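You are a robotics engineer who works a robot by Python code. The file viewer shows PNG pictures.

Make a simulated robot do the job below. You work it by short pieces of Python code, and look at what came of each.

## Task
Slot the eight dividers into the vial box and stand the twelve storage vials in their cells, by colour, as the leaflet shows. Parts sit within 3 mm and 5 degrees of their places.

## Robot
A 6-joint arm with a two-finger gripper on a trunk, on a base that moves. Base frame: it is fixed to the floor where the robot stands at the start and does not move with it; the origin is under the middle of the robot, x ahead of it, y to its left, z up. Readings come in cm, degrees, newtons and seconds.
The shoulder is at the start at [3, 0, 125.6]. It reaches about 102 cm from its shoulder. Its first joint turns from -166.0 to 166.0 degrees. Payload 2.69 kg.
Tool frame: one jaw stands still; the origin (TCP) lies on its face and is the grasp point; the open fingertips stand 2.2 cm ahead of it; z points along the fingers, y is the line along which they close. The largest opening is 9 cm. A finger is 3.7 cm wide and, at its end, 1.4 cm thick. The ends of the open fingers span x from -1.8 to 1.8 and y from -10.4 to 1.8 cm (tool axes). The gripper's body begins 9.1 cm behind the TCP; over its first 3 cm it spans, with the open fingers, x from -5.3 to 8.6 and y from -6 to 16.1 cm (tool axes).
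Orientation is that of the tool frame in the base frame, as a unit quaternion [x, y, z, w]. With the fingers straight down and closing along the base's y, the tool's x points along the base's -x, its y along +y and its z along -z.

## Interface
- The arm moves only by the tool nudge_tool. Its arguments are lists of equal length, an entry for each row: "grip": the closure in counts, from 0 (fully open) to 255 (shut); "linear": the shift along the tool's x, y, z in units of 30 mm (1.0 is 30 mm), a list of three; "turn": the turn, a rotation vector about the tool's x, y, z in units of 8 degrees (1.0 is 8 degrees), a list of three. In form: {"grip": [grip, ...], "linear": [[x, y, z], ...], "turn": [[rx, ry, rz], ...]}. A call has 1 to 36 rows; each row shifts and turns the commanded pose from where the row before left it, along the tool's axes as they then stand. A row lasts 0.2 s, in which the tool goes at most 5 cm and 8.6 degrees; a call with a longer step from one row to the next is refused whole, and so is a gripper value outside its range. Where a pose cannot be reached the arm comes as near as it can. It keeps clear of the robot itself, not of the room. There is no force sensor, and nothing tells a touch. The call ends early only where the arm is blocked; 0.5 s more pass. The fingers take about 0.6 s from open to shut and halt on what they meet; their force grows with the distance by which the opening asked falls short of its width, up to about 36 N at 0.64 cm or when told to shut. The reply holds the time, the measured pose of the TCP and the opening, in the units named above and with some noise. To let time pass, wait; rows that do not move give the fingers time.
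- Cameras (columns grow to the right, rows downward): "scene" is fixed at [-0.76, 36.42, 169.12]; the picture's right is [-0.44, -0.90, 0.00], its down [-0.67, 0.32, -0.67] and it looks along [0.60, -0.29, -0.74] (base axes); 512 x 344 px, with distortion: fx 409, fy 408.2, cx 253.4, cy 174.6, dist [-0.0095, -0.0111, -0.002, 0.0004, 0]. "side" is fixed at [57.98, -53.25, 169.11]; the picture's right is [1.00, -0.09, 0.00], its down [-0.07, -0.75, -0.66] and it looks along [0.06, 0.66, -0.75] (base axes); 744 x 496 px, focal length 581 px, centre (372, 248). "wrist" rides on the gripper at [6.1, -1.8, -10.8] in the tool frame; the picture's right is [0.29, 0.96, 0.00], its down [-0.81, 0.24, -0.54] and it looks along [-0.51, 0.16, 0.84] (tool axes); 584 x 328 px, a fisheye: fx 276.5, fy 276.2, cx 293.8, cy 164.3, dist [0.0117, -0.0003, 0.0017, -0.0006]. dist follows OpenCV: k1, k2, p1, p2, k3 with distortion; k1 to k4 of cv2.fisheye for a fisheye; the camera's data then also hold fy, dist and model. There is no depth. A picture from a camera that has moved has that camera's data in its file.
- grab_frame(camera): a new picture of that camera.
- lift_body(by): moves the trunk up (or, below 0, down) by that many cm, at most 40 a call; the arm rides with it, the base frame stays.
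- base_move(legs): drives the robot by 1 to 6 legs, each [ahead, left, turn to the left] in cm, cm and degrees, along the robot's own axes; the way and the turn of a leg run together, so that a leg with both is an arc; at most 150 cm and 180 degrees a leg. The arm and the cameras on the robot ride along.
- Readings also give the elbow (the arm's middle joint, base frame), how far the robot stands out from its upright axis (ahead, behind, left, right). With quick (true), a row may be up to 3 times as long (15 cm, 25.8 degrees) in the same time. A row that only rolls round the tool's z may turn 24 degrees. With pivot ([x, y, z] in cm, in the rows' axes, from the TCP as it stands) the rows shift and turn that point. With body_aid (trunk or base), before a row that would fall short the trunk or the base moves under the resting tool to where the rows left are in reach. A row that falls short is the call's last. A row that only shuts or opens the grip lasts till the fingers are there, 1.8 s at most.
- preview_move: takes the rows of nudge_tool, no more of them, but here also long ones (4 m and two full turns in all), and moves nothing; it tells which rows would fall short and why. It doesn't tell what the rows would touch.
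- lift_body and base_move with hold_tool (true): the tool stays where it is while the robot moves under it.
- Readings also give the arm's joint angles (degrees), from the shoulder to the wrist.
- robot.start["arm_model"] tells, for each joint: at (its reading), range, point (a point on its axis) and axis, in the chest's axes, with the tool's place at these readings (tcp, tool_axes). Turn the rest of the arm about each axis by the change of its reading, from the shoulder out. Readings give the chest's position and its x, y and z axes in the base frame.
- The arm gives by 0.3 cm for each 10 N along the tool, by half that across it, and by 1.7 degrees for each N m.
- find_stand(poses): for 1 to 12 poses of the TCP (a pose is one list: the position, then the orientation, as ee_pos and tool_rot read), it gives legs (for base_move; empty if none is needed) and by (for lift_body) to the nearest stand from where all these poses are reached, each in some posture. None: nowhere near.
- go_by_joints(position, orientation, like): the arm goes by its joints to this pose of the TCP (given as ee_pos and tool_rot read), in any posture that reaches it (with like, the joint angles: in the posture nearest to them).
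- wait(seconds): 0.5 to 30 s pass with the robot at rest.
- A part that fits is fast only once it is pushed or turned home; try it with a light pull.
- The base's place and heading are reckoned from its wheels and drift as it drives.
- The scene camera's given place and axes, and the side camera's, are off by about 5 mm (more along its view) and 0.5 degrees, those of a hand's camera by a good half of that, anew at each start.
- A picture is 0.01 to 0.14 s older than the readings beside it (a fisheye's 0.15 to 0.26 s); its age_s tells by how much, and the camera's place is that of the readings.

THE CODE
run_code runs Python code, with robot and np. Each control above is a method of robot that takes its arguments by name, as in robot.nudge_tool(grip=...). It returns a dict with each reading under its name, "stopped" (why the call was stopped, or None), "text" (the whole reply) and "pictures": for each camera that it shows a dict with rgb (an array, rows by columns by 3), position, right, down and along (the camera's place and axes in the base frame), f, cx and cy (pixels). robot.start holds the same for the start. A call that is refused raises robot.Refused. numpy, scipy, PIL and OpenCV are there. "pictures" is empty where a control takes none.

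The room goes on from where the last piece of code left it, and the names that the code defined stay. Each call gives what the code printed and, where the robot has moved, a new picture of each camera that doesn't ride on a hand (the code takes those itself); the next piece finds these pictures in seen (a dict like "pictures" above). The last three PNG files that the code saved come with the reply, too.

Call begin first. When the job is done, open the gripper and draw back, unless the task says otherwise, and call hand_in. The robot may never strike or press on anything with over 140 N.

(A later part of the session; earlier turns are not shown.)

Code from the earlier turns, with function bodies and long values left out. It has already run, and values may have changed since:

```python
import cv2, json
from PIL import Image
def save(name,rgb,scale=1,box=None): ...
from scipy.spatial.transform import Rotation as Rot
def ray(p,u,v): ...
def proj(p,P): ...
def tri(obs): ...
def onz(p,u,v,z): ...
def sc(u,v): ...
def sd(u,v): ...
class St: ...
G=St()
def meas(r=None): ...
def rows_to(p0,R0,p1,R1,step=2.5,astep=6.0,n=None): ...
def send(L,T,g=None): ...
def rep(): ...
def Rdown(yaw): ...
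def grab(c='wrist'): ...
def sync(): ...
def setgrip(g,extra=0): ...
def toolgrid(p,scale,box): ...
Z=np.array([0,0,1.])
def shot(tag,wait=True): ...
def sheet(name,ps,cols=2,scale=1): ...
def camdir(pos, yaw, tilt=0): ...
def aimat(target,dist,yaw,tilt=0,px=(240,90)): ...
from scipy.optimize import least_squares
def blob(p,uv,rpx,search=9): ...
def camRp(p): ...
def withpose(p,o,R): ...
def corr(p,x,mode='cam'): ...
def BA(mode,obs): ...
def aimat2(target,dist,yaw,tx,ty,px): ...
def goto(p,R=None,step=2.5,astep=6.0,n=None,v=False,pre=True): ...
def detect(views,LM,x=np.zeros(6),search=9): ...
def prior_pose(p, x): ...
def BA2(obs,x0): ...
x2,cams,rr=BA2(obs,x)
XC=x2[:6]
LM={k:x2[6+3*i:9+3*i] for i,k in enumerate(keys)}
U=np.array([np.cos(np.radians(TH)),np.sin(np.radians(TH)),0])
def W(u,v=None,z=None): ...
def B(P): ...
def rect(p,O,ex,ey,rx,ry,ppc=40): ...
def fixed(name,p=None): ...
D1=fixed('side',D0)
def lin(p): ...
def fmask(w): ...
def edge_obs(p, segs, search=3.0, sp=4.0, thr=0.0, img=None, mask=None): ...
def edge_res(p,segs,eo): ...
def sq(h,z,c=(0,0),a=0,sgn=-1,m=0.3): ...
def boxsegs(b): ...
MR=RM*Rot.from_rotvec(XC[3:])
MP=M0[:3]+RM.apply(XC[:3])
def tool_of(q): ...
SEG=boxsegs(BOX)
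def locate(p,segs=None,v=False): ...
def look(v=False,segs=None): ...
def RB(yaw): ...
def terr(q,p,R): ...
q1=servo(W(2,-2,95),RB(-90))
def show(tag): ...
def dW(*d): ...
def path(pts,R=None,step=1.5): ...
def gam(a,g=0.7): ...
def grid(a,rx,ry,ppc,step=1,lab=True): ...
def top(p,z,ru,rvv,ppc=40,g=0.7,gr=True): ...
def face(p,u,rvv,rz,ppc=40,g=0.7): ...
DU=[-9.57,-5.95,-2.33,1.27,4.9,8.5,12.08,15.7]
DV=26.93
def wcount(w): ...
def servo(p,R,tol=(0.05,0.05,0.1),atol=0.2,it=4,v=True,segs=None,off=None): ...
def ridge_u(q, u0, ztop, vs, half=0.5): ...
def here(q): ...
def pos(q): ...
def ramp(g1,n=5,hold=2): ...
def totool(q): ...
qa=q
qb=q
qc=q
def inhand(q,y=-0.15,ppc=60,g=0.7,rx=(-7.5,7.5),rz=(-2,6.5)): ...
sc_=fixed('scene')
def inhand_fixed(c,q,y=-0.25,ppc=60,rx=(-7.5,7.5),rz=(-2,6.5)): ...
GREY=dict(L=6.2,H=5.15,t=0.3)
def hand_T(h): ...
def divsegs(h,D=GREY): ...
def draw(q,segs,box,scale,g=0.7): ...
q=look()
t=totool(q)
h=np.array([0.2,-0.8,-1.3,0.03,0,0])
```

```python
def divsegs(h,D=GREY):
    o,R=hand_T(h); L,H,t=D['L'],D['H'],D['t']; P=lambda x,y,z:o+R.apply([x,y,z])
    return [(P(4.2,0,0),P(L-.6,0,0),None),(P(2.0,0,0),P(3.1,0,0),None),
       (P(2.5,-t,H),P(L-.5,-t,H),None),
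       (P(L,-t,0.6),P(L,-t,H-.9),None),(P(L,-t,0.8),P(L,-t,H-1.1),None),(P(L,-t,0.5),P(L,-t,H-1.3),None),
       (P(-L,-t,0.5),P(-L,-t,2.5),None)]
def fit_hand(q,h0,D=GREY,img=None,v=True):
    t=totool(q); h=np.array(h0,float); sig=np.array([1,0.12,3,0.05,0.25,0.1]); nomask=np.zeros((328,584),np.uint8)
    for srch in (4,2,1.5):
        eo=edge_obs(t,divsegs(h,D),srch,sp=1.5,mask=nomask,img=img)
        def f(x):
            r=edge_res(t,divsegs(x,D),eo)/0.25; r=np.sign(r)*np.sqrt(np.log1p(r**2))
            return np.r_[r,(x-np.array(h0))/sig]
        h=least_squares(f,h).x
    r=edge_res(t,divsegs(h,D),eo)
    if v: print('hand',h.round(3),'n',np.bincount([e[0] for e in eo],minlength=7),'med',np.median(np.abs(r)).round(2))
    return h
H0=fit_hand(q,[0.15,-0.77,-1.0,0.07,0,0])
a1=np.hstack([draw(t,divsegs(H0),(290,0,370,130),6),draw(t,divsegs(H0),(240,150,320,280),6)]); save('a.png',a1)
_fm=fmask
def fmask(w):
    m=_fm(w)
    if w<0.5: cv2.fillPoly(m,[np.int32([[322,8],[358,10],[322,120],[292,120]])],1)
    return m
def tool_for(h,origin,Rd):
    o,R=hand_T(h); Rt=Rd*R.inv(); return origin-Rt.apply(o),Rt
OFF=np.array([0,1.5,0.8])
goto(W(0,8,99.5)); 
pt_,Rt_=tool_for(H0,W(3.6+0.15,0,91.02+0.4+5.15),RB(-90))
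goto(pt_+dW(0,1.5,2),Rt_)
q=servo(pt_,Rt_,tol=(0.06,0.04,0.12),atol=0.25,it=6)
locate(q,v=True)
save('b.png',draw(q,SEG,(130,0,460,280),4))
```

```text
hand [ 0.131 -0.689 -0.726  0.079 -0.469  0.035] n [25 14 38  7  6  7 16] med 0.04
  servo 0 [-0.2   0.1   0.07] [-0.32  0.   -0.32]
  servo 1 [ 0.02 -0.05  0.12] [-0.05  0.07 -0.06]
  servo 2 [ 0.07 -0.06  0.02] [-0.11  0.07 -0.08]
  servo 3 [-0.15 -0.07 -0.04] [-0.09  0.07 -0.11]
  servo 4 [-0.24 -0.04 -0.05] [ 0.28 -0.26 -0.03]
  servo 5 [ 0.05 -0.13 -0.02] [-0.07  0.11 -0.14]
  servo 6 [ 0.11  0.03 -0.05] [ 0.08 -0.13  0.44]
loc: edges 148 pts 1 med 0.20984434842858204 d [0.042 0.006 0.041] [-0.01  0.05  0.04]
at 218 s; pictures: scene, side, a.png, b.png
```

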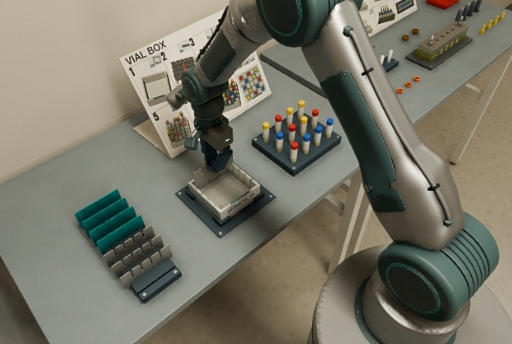

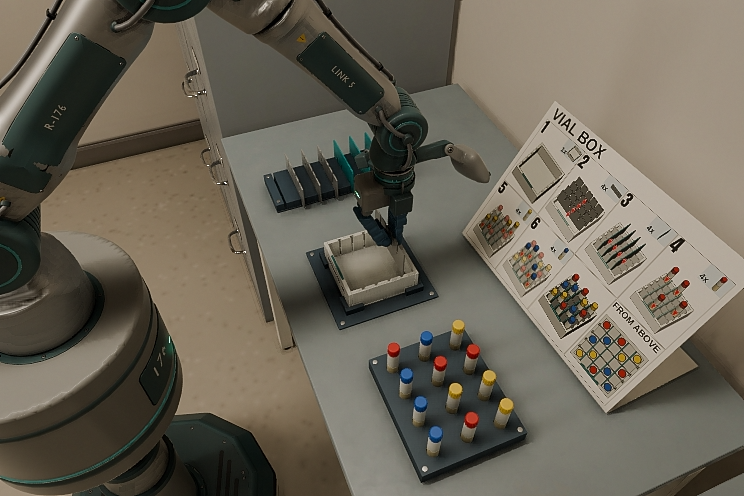

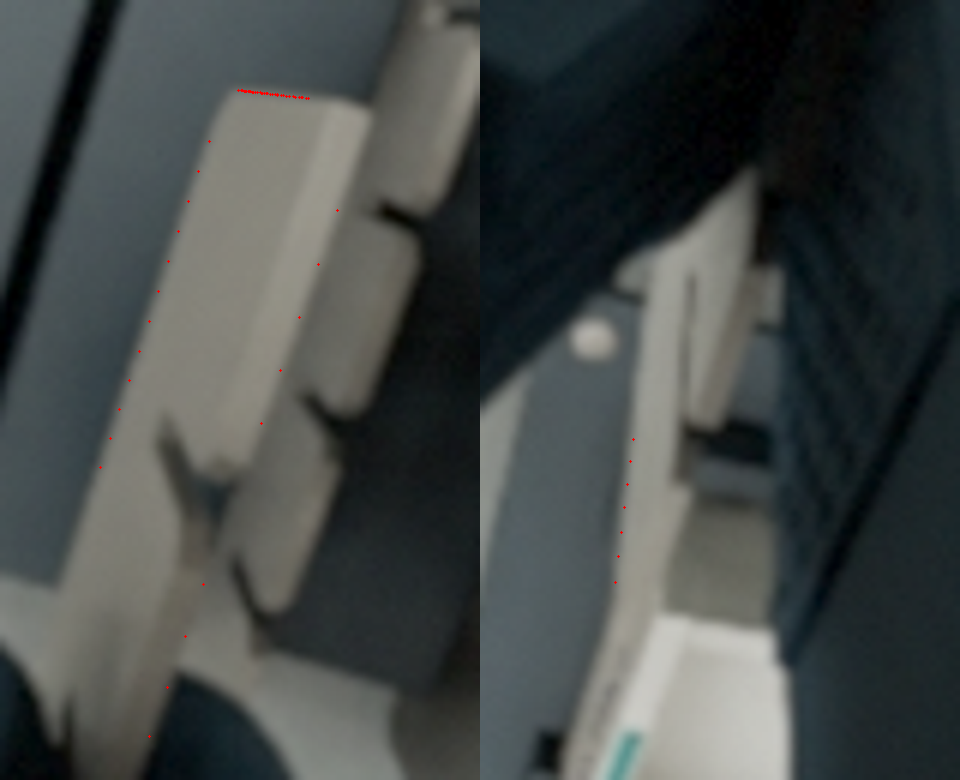

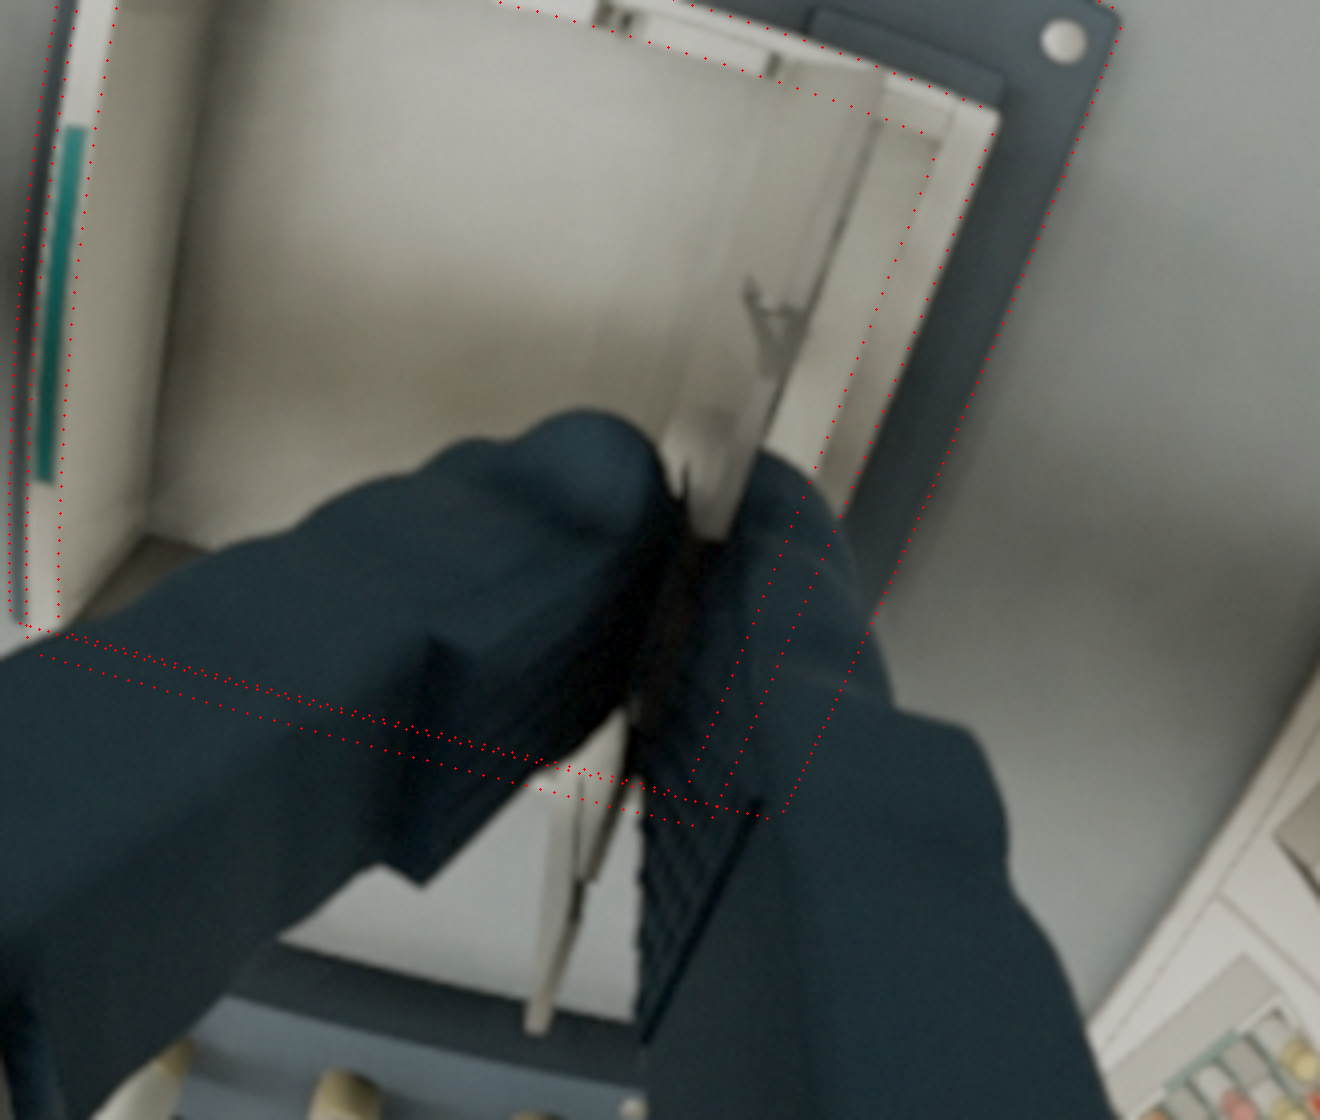

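```python
def servo2(p,R,tol=(0.06,0.04,0.12),atol=0.3,it=8,v=True,g=0.8,q=None):
    p=np.array(p,float); G.p=G.p+0; log=[]
    for i in range(it+1):
        q=look() if (q is None or i>0) else q
        e,a=terr(q,p,R); log.append((e.round(2).tolist(),a.round(2).tolist()))
        if ((np.abs(e)<np.array(tol)).all() and np.abs(a).max()<atol) or i==it: break
        de=np.where(np.abs(e)>0.5*np.array(tol),e,0)*g
        da=np.where(np.abs(a)>0.6*atol,a,0)*0.6
        goto(G.p-dW(*de),Rot.from_rotvec(-np.radians(dW(*da)))*G.R)
    if v: print('  servo',len(log),'first',log[0],'last',log[-1])
    G.p,G.R=q['tp'],q['tR']
    return q
def corners(q,h,D=GREY):
    o,R=hand_T(h)
    return np.array([B(q['tp']+q['tR'].apply(o+R.apply([s*D['L'],-D['t']/2,D['H']]))) for s in (1,-1)])
q=servo2(pt_,Rt_); print(corners(q,H0).round(2))
qh=q
goto(pt_+dW(0,0,-1.0),G.R,step=0.25)
q=look(); print(corners(q,H0).round(2),G.last['width'])
def crop2(qs,scale=4):
    return np.vstack([np.hstack([gam(x['rgb'])[0:140,280:390] for x in qs]),np.hstack([gam(x['rgb'])[170:280,220:330] for x in qs])])
save('a.png',crop2([qh,q]),4)
d=fixed('side'); save('b.png',d['rgb'],8,(315,190,435,315))
```

```text
servo 4 first ([0.12, 0.03, -0.04], [0.08, -0.15, 0.44]) last ([-0.02, -0.02, -0.01], [0.13, -0.07, -0.03])
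[[ 3.59  6.19 91.42]
 [ 3.58 -6.21 91.39]]
[[ 3.59  6.32 90.42]
 [ 3.6  -6.08 90.39]] 0.23
at 223 s; pictures: scene, side, a.png, b.png
```

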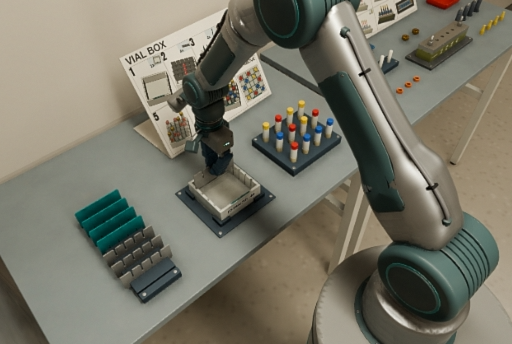

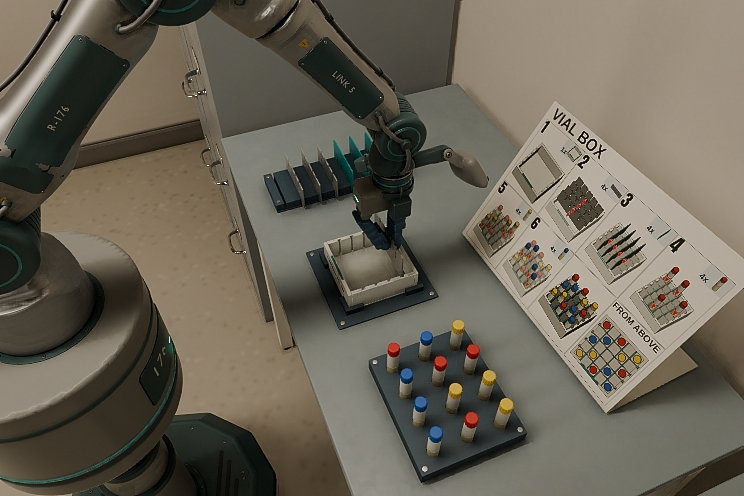

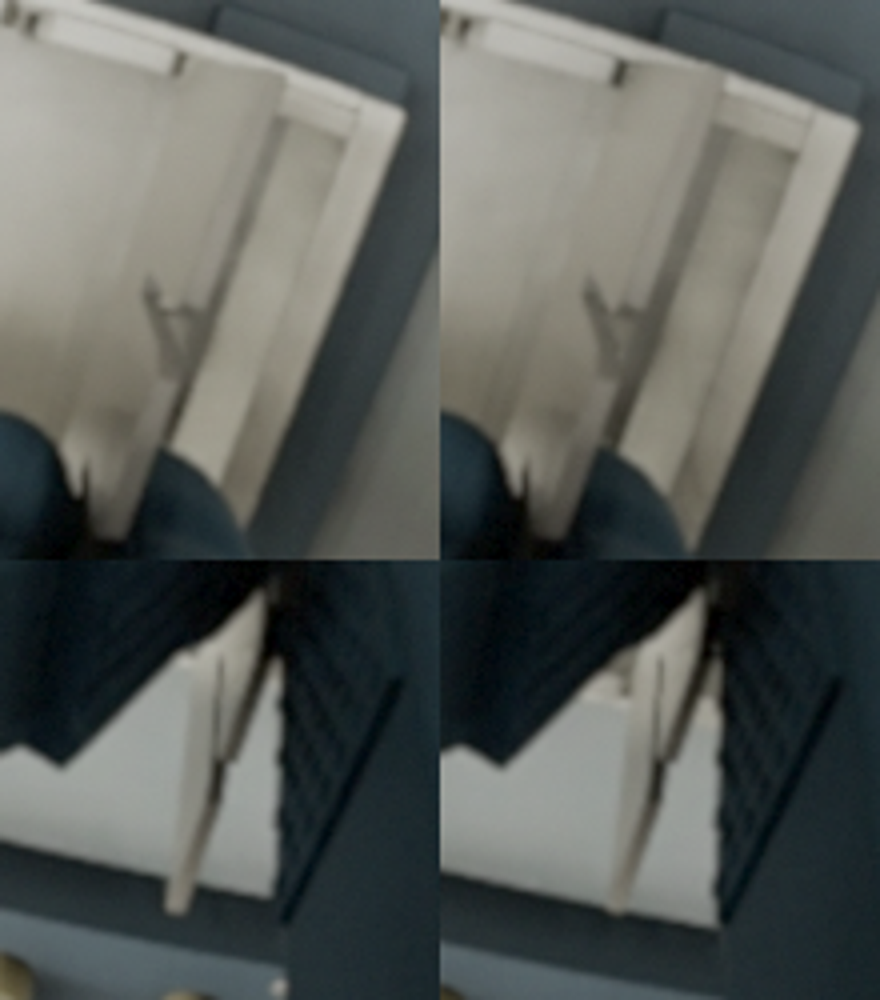

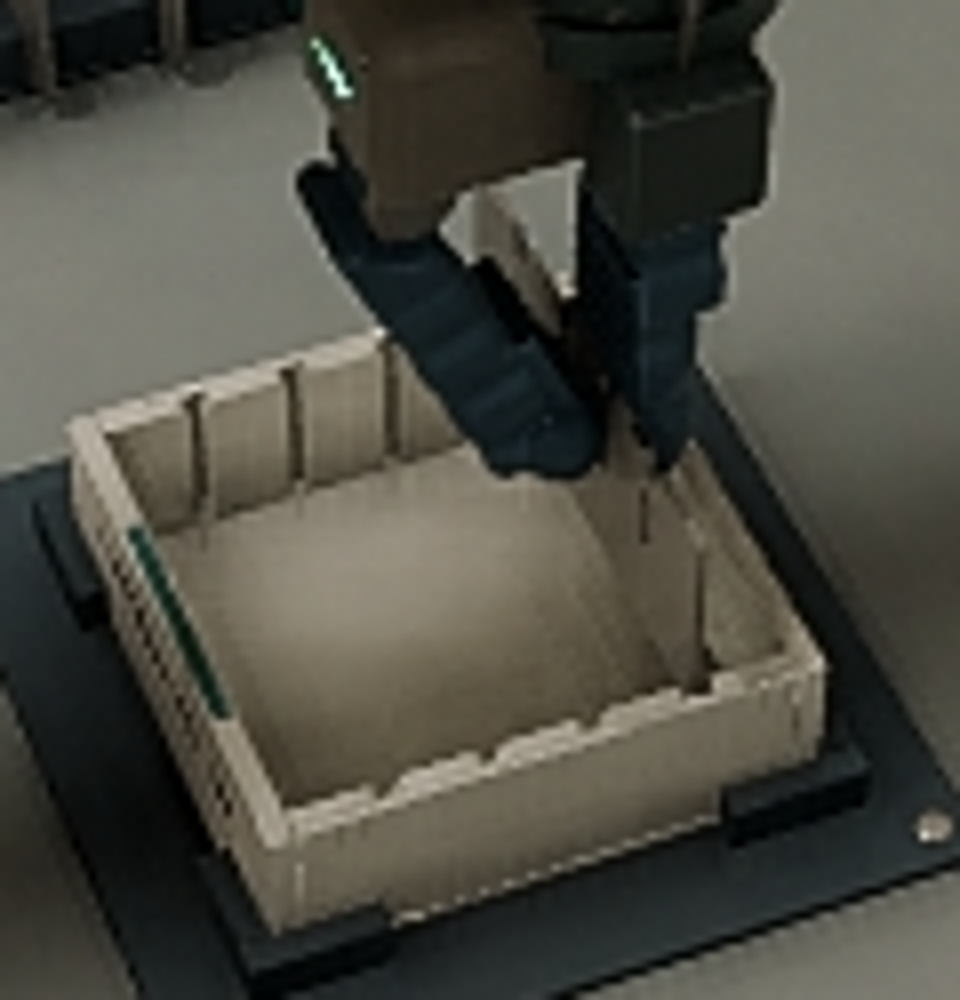

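```python
def lower(q,h,u0,zs,D=GREY,along='v',v0=0.0):
    qs=[q]
    for zb in zs:
        c=corners(q,h,D).mean(0)
        e=np.array([u0-c[0],v0-c[1]]); e=np.where(np.abs(e)>0.04,e*0.7,0)
        goto(G.p+dW(e[0],e[1],zb-c[2]),step=0.3)
        q=look(); qs.append(q); c=corners(q,h,D); print('  ->',zb,c.round(2).tolist(),G.last['width'])
        if c[:,2].mean()-zb>0.25: print('  HELD UP'); break
    return qs
qs=lower(q,H0,3.6,[89.5,88.3,87.3]); q=qs[-1]
save('a.png',crop2(qs),3)
d=fixed('side'); save('b.png',d['rgb'],8,(315,190,435,315))
```

```text
-> 89.5 [[3.59, 6.26, 89.54], [3.58, -6.14, 89.52]] 0.23
  -> 88.3 [[3.58, 6.23, 88.32], [3.58, -6.17, 88.29]] 0.23
  -> 87.3 [[3.6, 6.27, 87.2], [3.6, -6.13, 87.17]] 0.23
at 228 s; pictures: scene, side, a.png, b.png
```

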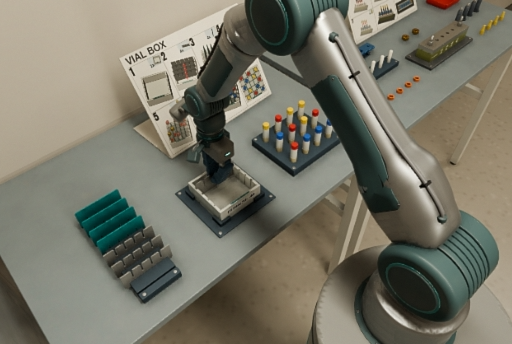

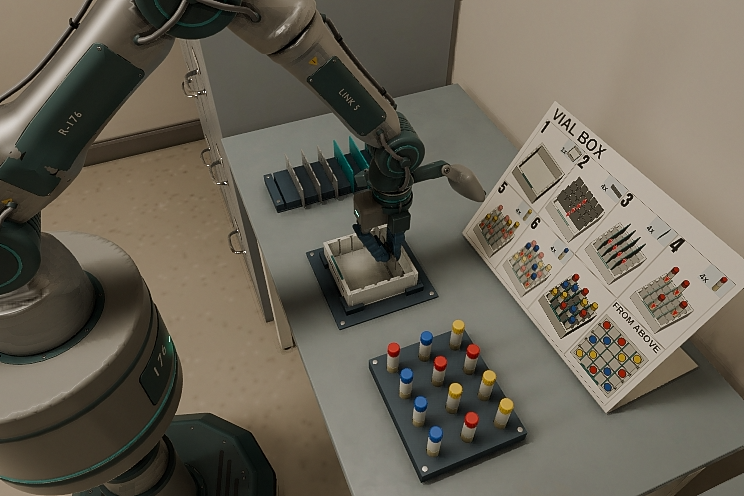

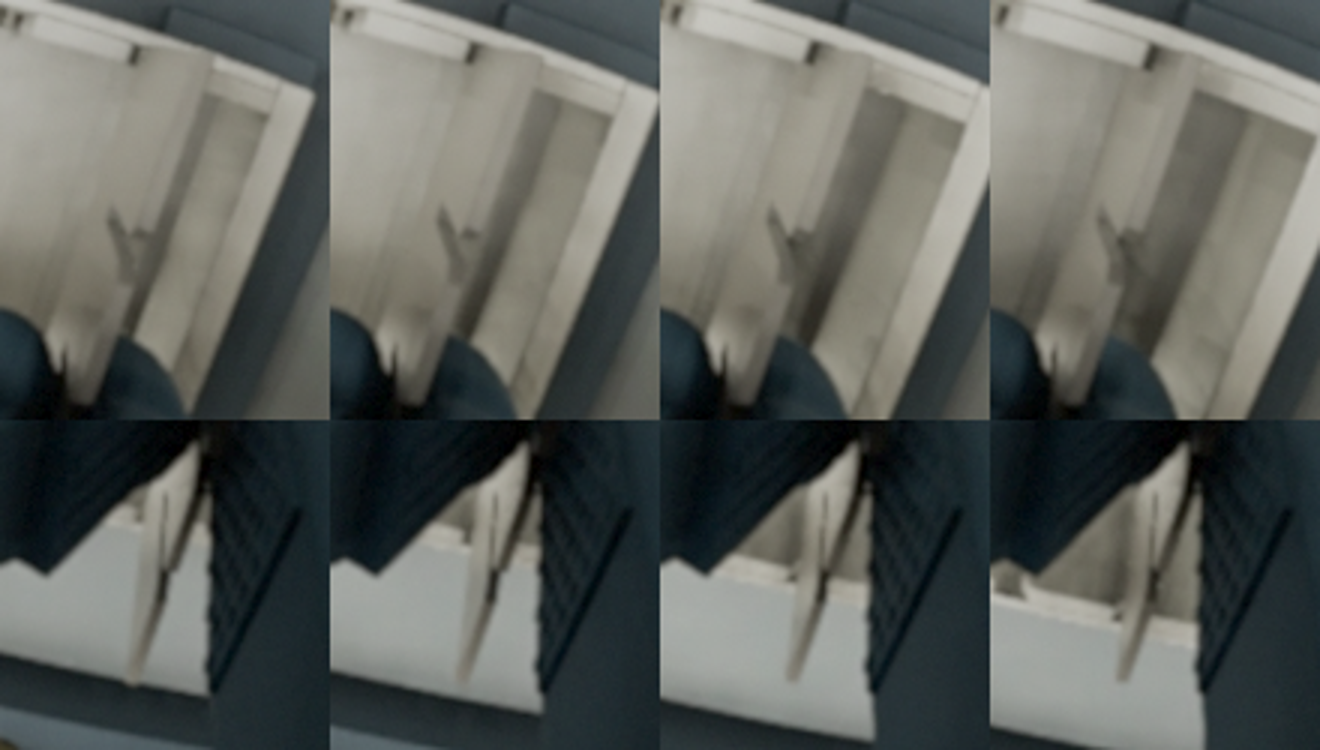

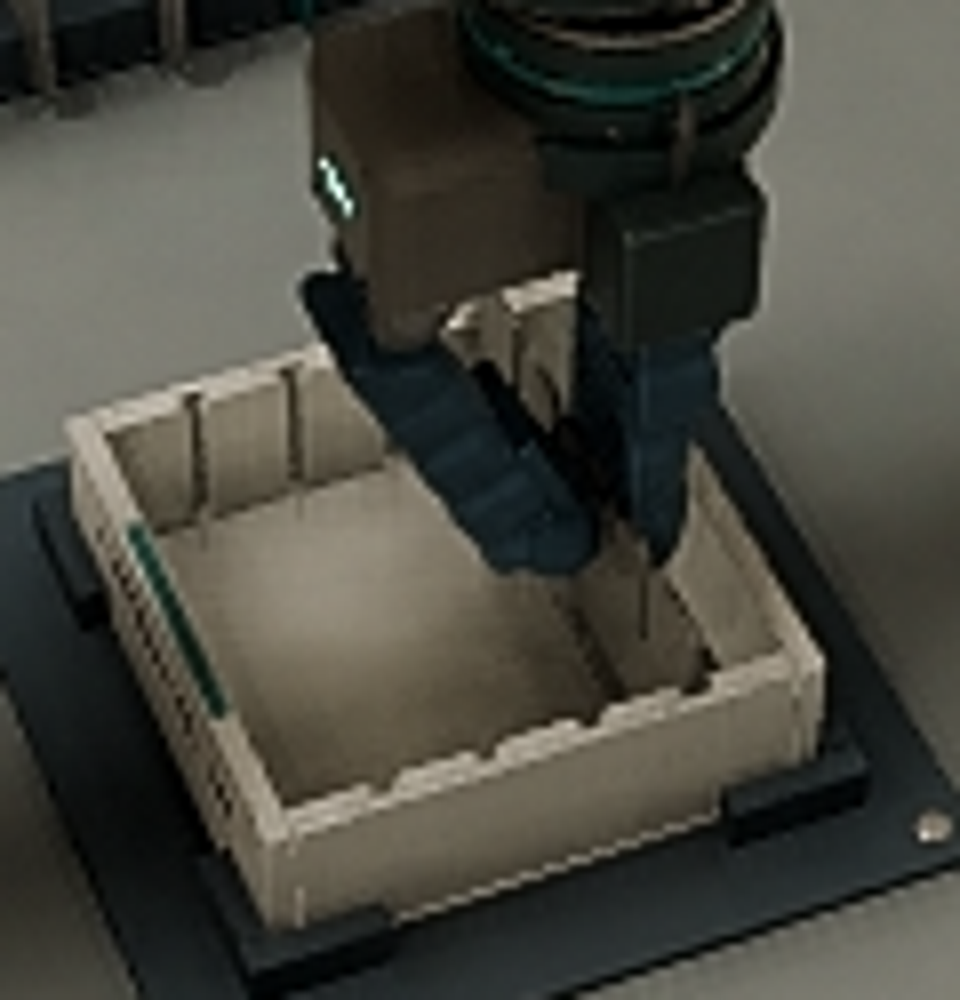

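```python
qs=lower(q,H0,3.6,[86.85]); q=qs[-1]
print(ramp(wcount(1.2),4))
q2=look()
goto(G.p+dW(0.05,0,0)); goto(G.p+dW(0,0,4),step=0.6); goto(G.p+dW(0,0,2))
q3=look()
save('a.png',crop2([q,q2,q3]),3)
goto(W(-6,1,99)); setgrip(0); q4=look(v=True)
save('b.png',np.vstack([face(q4,3.45,(-7.5,7.5),(85.5,93),60),face(fixed('scene'),3.45,(-7.5,7.5),(85.5,93),60)]))
```

```text
-> 86.85 [[3.59, 6.25, 86.81], [3.59, -6.15, 86.79]] 0.23
1.21
loc: edges 317 pts 3 med 0.23984877447638506 d [ 0.008 -0.071  0.07 ] [-0.02  0.05 -0.01]
at 237 s; pictures: scene, side, a.png, b.png
```

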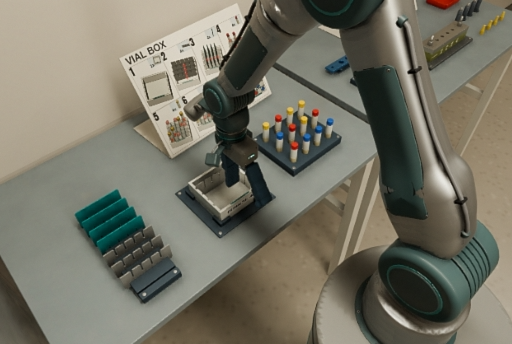

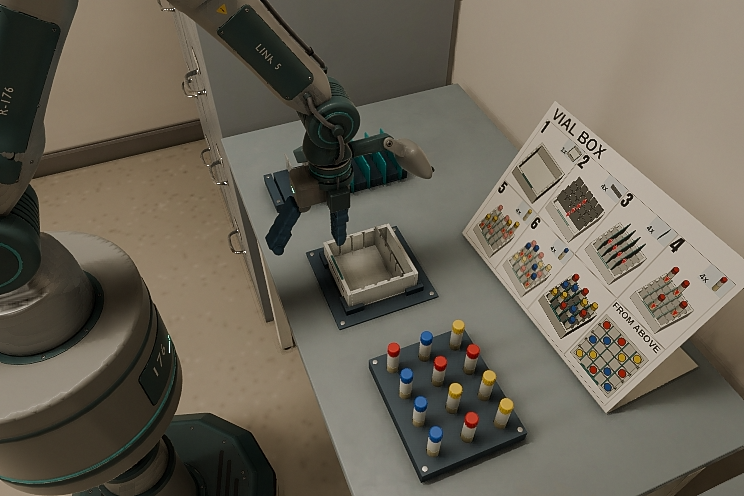

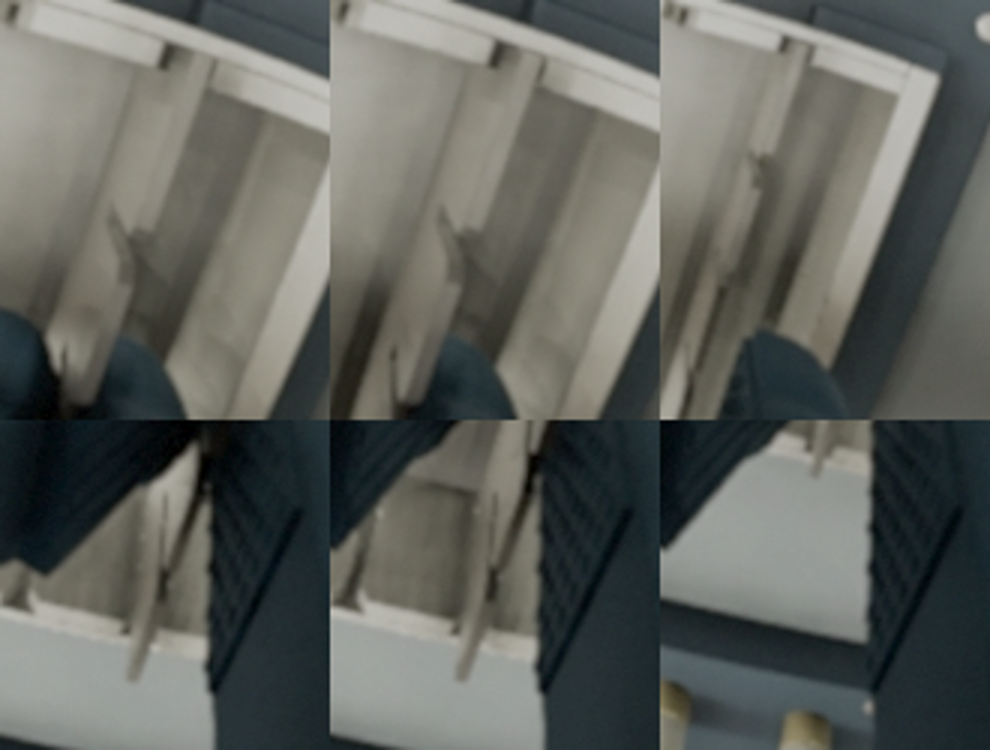

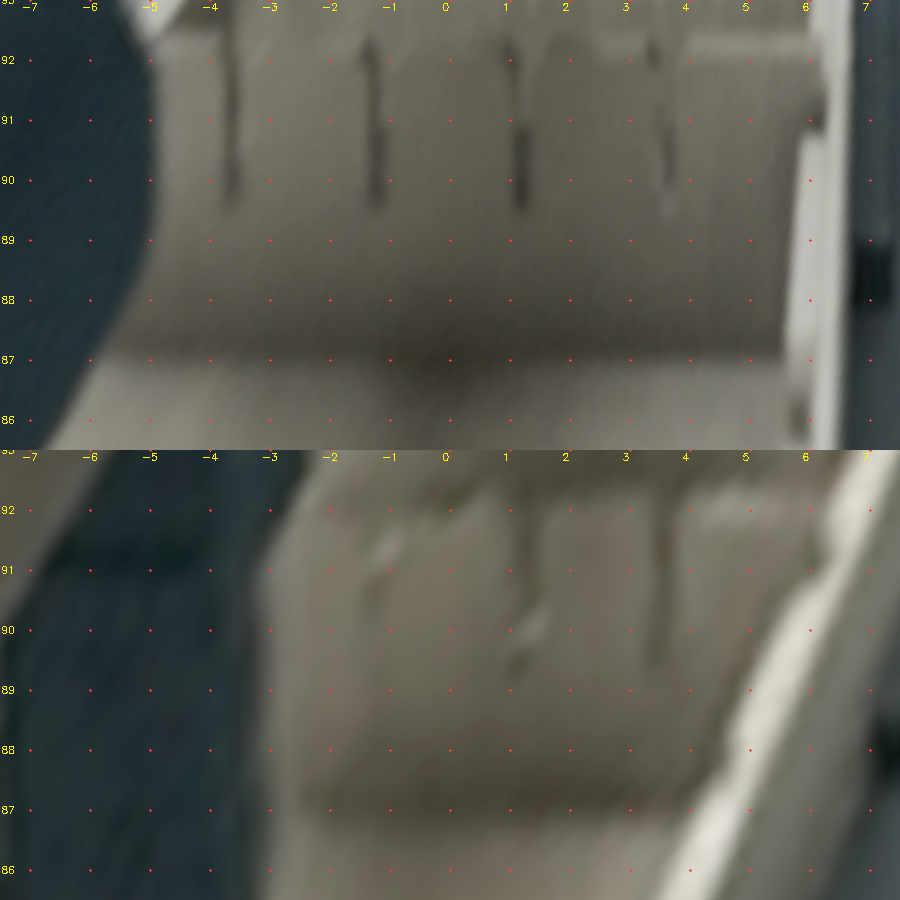

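```python
def faceV(p,v,ru,rz,ppc=40,g=0.7):
    return grid(gam(rect(p,W(0,v,0),U,-Z,ru,(-rz[1],-rz[0]),ppc),g),ru,(-rz[1],-rz[0]),ppc)
sheet('a.png',[face(cams[1],5.88,(-7,7),(85,92),45),face(cams[21],5.88,(-7,7),(85,92),45),faceV(q1,-5.88,(-7,7),(85,92),45),faceV(cams[7],5.88,(-7,7),(85,92),45),faceV(D1,5.88,(-7,7),(85,92),45),faceV(q4,-5.88,(-7,7),(85,92),45)])
```

```text
at 237 s; pictures: a.png
```

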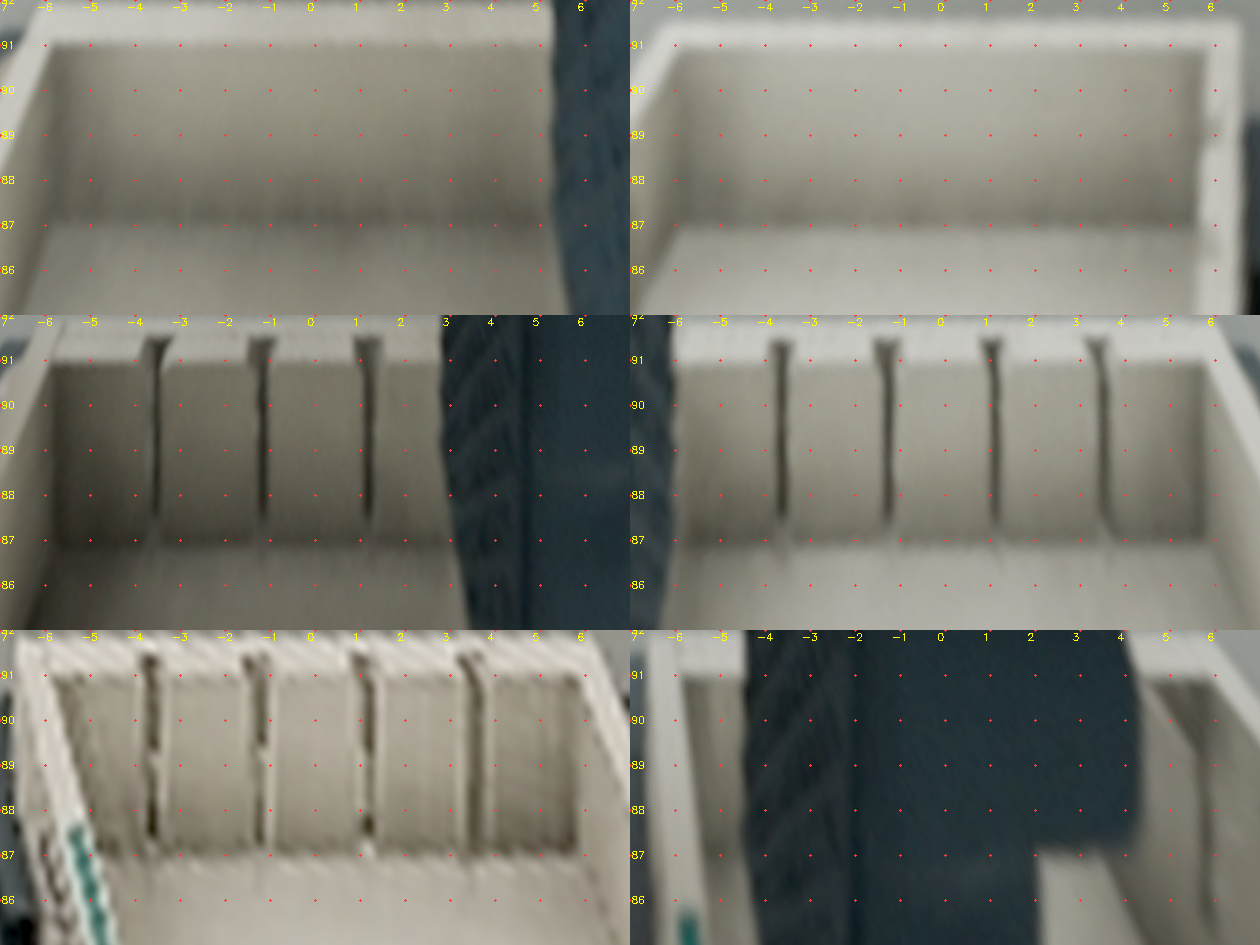

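```python
GREY=dict(L=6.2,H=5.05,t=0.3)
def pick_div(k,ztop,depth=0.75):
    setgrip(wcount(2.0))
    R=RB(-90)
    goto(np.array([G.p[0],G.p[1],max(G.p[2],99.5)]))
    goto(W(DU[k]+0.45,DV,99.5),R)
    goto(W(DU[k]+0.45,DV,ztop+2.9),R)
    q=servo2(G.p,R,tol=(0.1,0.1,0.15),atol=0.3,it=4)
    ru=ridge_u(q,DU[k],ztop,[29.3,31.2,32.2]); rel=np.median(ru)-B(q['tp'])[0]; print('hover ridge',ru.round(2),'rel',rel.round(2))
    assert -0.7<rel<-0.25
    goto(G.p+dW(rel+0.4,0,ztop-depth-G.p[2]),step=0.8)
    for i in range(3):
        q=look(); ru=ridge_u(q,DU[k],ztop,[31.2,31.7,32.2]); rel=np.median(ru)-B(q['tp'])[0]; print('down',pos(q),'rel',rel.round(2))
        if rel>-0.27: break
        goto(G.p+dW(rel+0.19,0,0))
    w=ramp(255,4); print('width',w); assert 0.12<w<0.4
    qb=look()
    goto(G.p+dW(0,0,2.2),step=0.5); goto(G.p+dW(0,0,5.8),step=1.5)
    goto(W(-8.6,22.5,G.p[2]))
    q=look(); print('width',G.last['width'])
    return qb,q
qb,q=pick_div(1,91.65)
H1=fit_hand(q,[0.05,-0.72,0,0.07,-0.3,0]); t=totool(q)
save('a.png',np.hstack([draw(t,divsegs(H1),(290,0,370,130),6),draw(t,divsegs(H1),(240,150,320,280),6)]))
```

```text
servo 1 first ([-0.05, 0.08, -0.04], [-0.08, -0.08, -0.13]) last ([-0.05, 0.08, -0.04], [-0.08, -0.08, -0.13])
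hover ridge [-5.98 -5.98 -5.98] rel -0.43
down [-5.5  27.04 90.91] rel -0.48
down [-5.8  27.19 90.99] rel -0.16
width 0.2
width 0.2
hand [-0.127 -0.583 -0.7    0.08  -0.43   0.093] n [24 16 37  7  6  7 15] med 0.05
at 257 s; pictures: scene, side, a.png
```

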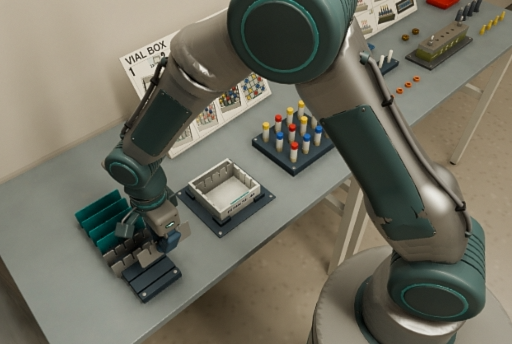

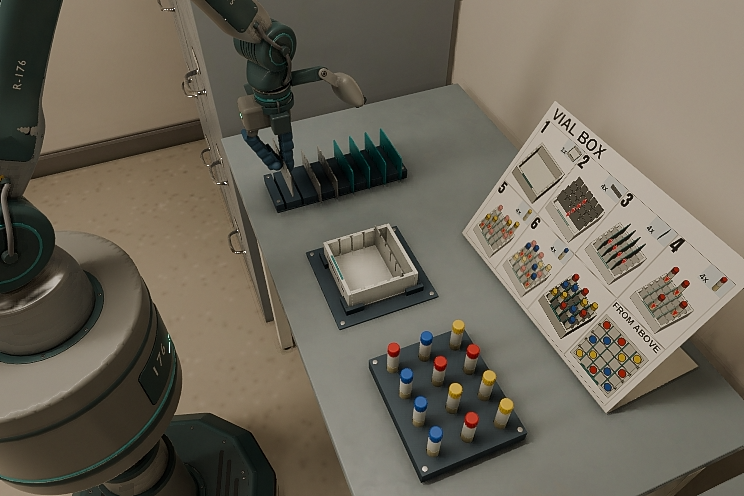

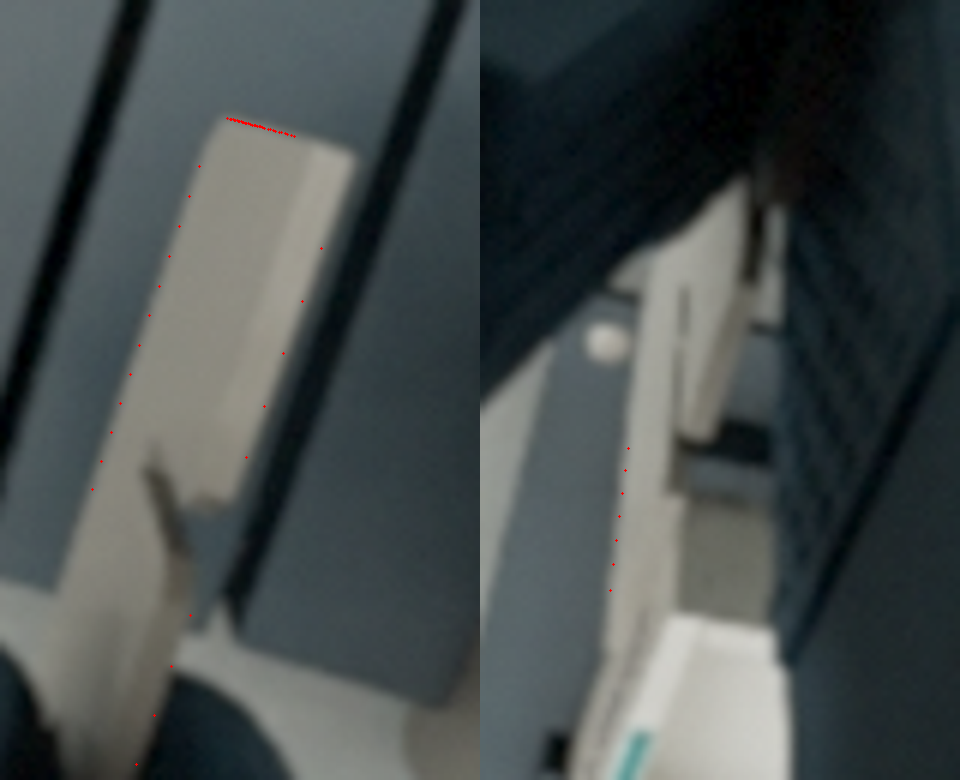

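```python
OCC=[]   # boxes in box coords: (u0,u1,v0,v1,z0,z1)
def occmask(q):
    m=np.zeros((328,584),np.uint8)
    for u0,u1,v0,v1,z0,z1 in OCC:
        nu=max(1,int((u1-u0)/1.5));nv=max(1,int((v1-v0)/1.5)); us=np.linspace(u0,u1,nu+1);vs=np.linspace(v0,v1,nv+1)
        for i in range(nu):
            for j in range(nv):
                c=np.array([[a,b,z] for a in us[i:i+2] for b in vs[j:j+2] for z in (z0,z1)])
                cv2.fillConvexPoly(m,cv2.convexHull(proj(q,W(c)).round().astype(np.int32)),1)
    return cv2.dilate(m,np.ones((7,7),np.uint8))
def locate(p,segs=None,v=False):
    segs=SEG if segs is None else segs
    o,R=prior_pose(p,XC)
    mk=lambda d:withpose(p,o+d[:3],Rot.from_rotvec(d[3:])*R)
    d=np.zeros(6); lin(p); m=fmask(p['w'])|occmask(mk(d))
    pts=[]
    for k,X in LM.items():
        uv=proj(mk(d),X)[0]
        if 0<uv[0]<583 and 0<uv[1]<327 and not m[int(uv[1]),int(uv[0])]:
            c=blob(p,uv,0.38*276/np.linalg.norm(X-o),4)
            if c is not None: pts.append((X,c))
    for srch in (3,1.5):
        eo=edge_obs(mk(d),segs,srch,mask=m)
        def f(d):
            q=mk(d); r=[edge_res(q,segs,eo)/0.6]
            if pts: r.append(((proj(q,[a for a,c in pts])-np.array([c for a,c in pts]))/0.25).ravel())
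            return np.concatenate(r)
        def ff(d):
            r=f(d); r=np.sign(r)*np.sqrt(np.log1p((r/0.8)**2))*0.8
            return np.r_[r,d[:3]/0.05,d[3:]/0.001]
        sol=least_squares(ff,d,x_scale=[.05]*3+[.001]*3); d=sol.x
    q=mk(d); q['tp'],q['tR']=tool_of(q); q['d']=d
    if v: print('loc: edges',len(eo),'pts',len(pts),'med',np.median(np.abs(f(d)))*0.6 if len(eo)+len(pts) else None,'d',d[:3].round(3),np.degrees(d[3:]).round(2))
    return q
OCC.append((3.45,3.75,-6.2,6.2,91,92))
def place_grey(h,u,zs):
    goto(W(u,8,99.5))
    pt_,Rt_=tool_for(h,W(u+0.15,0,91.02+0.4+GREY['H']),RB(-90))
    goto(pt_+dW(0,0,2),Rt_); goto(pt_)
    q=servo2(pt_,Rt_); print(corners(q,h,GREY).round(2))
    assert np.abs(corners(q,h,GREY).mean(0)[:2]-[u,0]).max()<0.1
    return lower(q,h,u,zs,GREY)
qs=place_grey(H1,1.2,[90.4,89.4,88.2,87.15]); q=qs[-1]
save('a.png',crop2(qs),2.5)
d=fixed('side'); save('b.png',d['rgb'],6,(315,190,435,315))
```

```text
servo 5 first ([0.24, -0.14, -0.0], [-0.12, 0.09, -0.03]) last ([-0.0, -0.02, -0.03], [-0.15, 0.11, -0.1])
[[ 1.2   6.17 91.38]
 [ 1.18 -6.23 91.41]]
  -> 90.4 [[1.21, 6.23, 90.28], [1.2, -6.17, 90.32]] 0.2
  -> 89.4 [[1.25, 6.28, 89.42], [1.24, -6.12, 89.46]] 0.2
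  -> 88.2 [[1.22, 6.21, 88.35], [1.21, -6.19, 88.38]] 0.2
  -> 87.15 [[1.22, 6.26, 87.08], [1.22, -6.14, 87.12]] 0.2
at 272 s; pictures: scene, side, a.png, b.png
```

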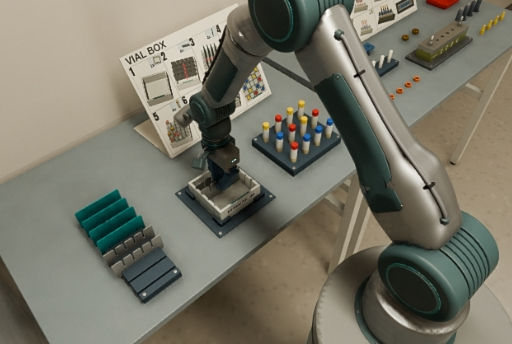

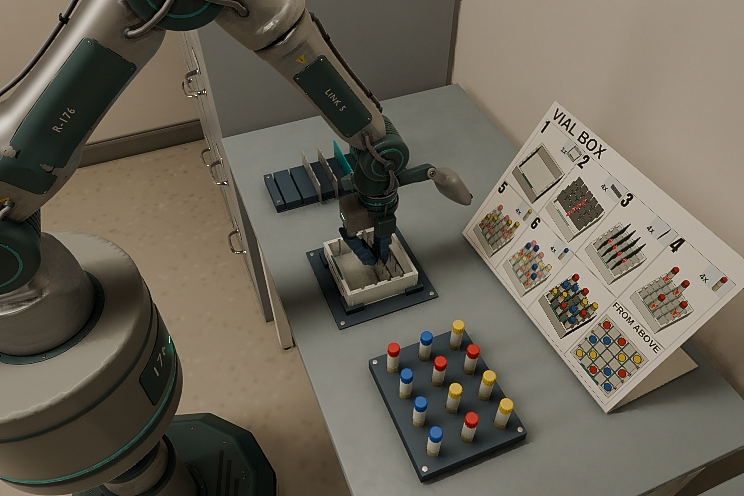

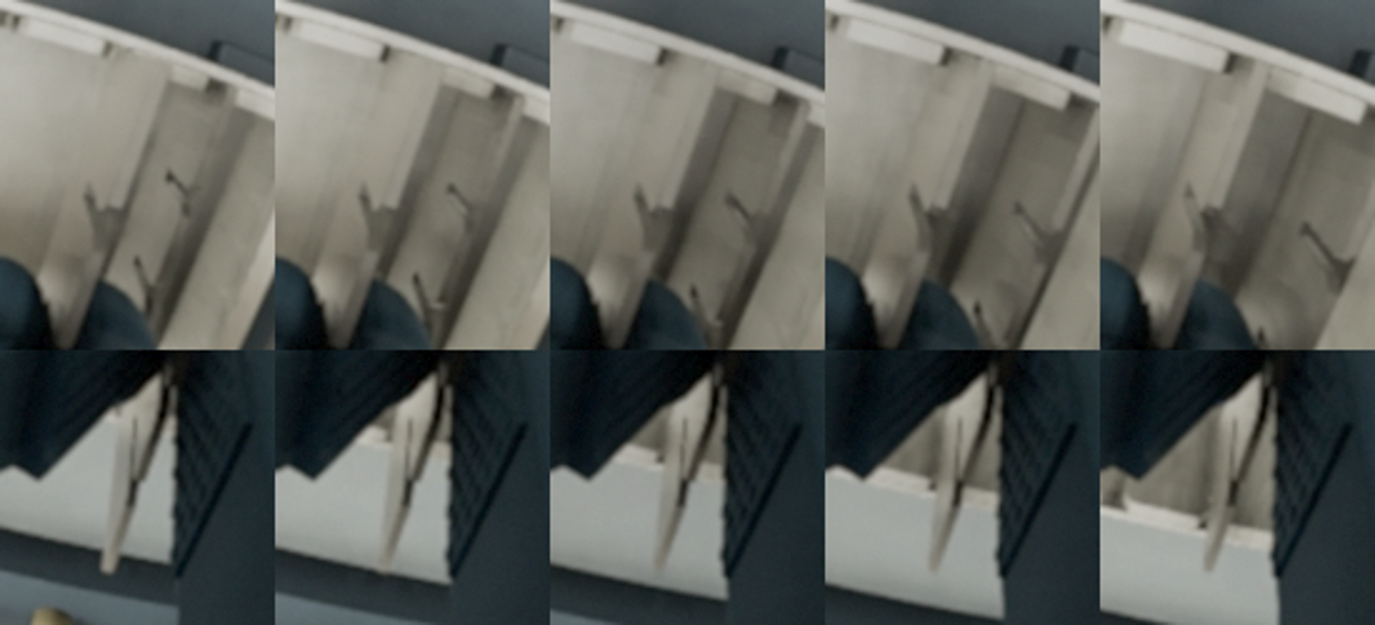

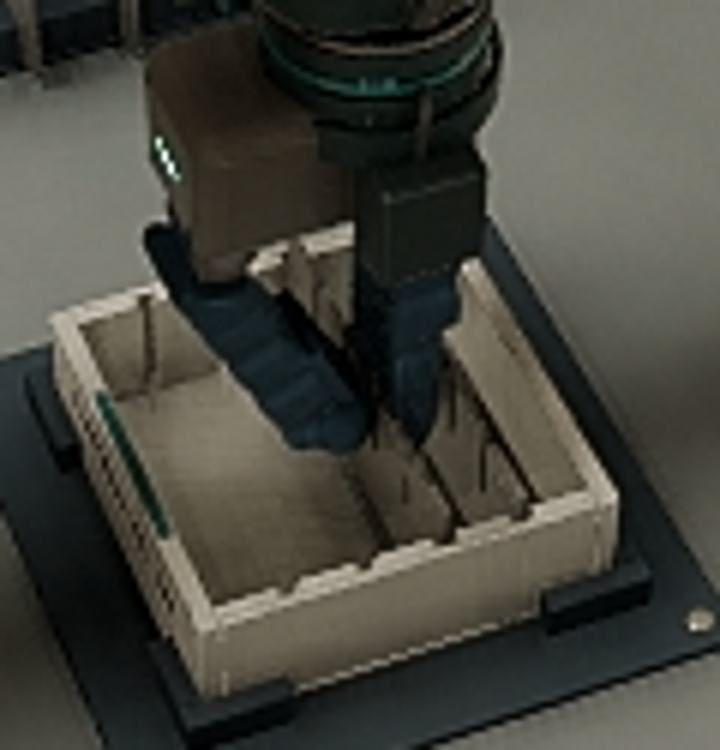

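```python
def release_div(w=1.0):
    print('open',ramp(wcount(w),4)); q2=look()
    goto(G.p+G.R.apply([0,0.05,0])); goto(G.p+dW(0,0,4),step=0.6); goto(G.p+dW(0,0,2.5))
    return q2,look()
q2,q3=release_div(); OCC.append((1.05,1.35,-6.2,6.2,91,92))
save('b.png',np.hstack([q2['rgb'],q3['rgb']]))
qb,q=pick_div(2,91.65,0.8)
H2=fit_hand(q,[0.0,-0.72,0,0.07,-0.3,0],GREY); t=totool(q)
save('a.png',np.hstack([draw(t,divsegs(H2,GREY),(290,0,370,130),5),draw(t,divsegs(H2,GREY),(240,150,320,280),5)]))
```

```text
open 1.0
  servo 1 first ([0.02, 0.04, 0.03], [0.22, -0.2, 0.14]) last ([0.02, 0.04, 0.03], [0.22, -0.2, 0.14])
hover ridge [-2.38 -2.38 -2.38] rel -0.52
down [-2.13 27.06 90.97] rel -0.25
width 0.25
width 0.25
hand [ 0.004 -0.621 -0.014  0.11   0.133  0.025] n [25 12 38  7  6  7 16] med 0.03
at 291 s; pictures: scene, side, b.png, a.png
```

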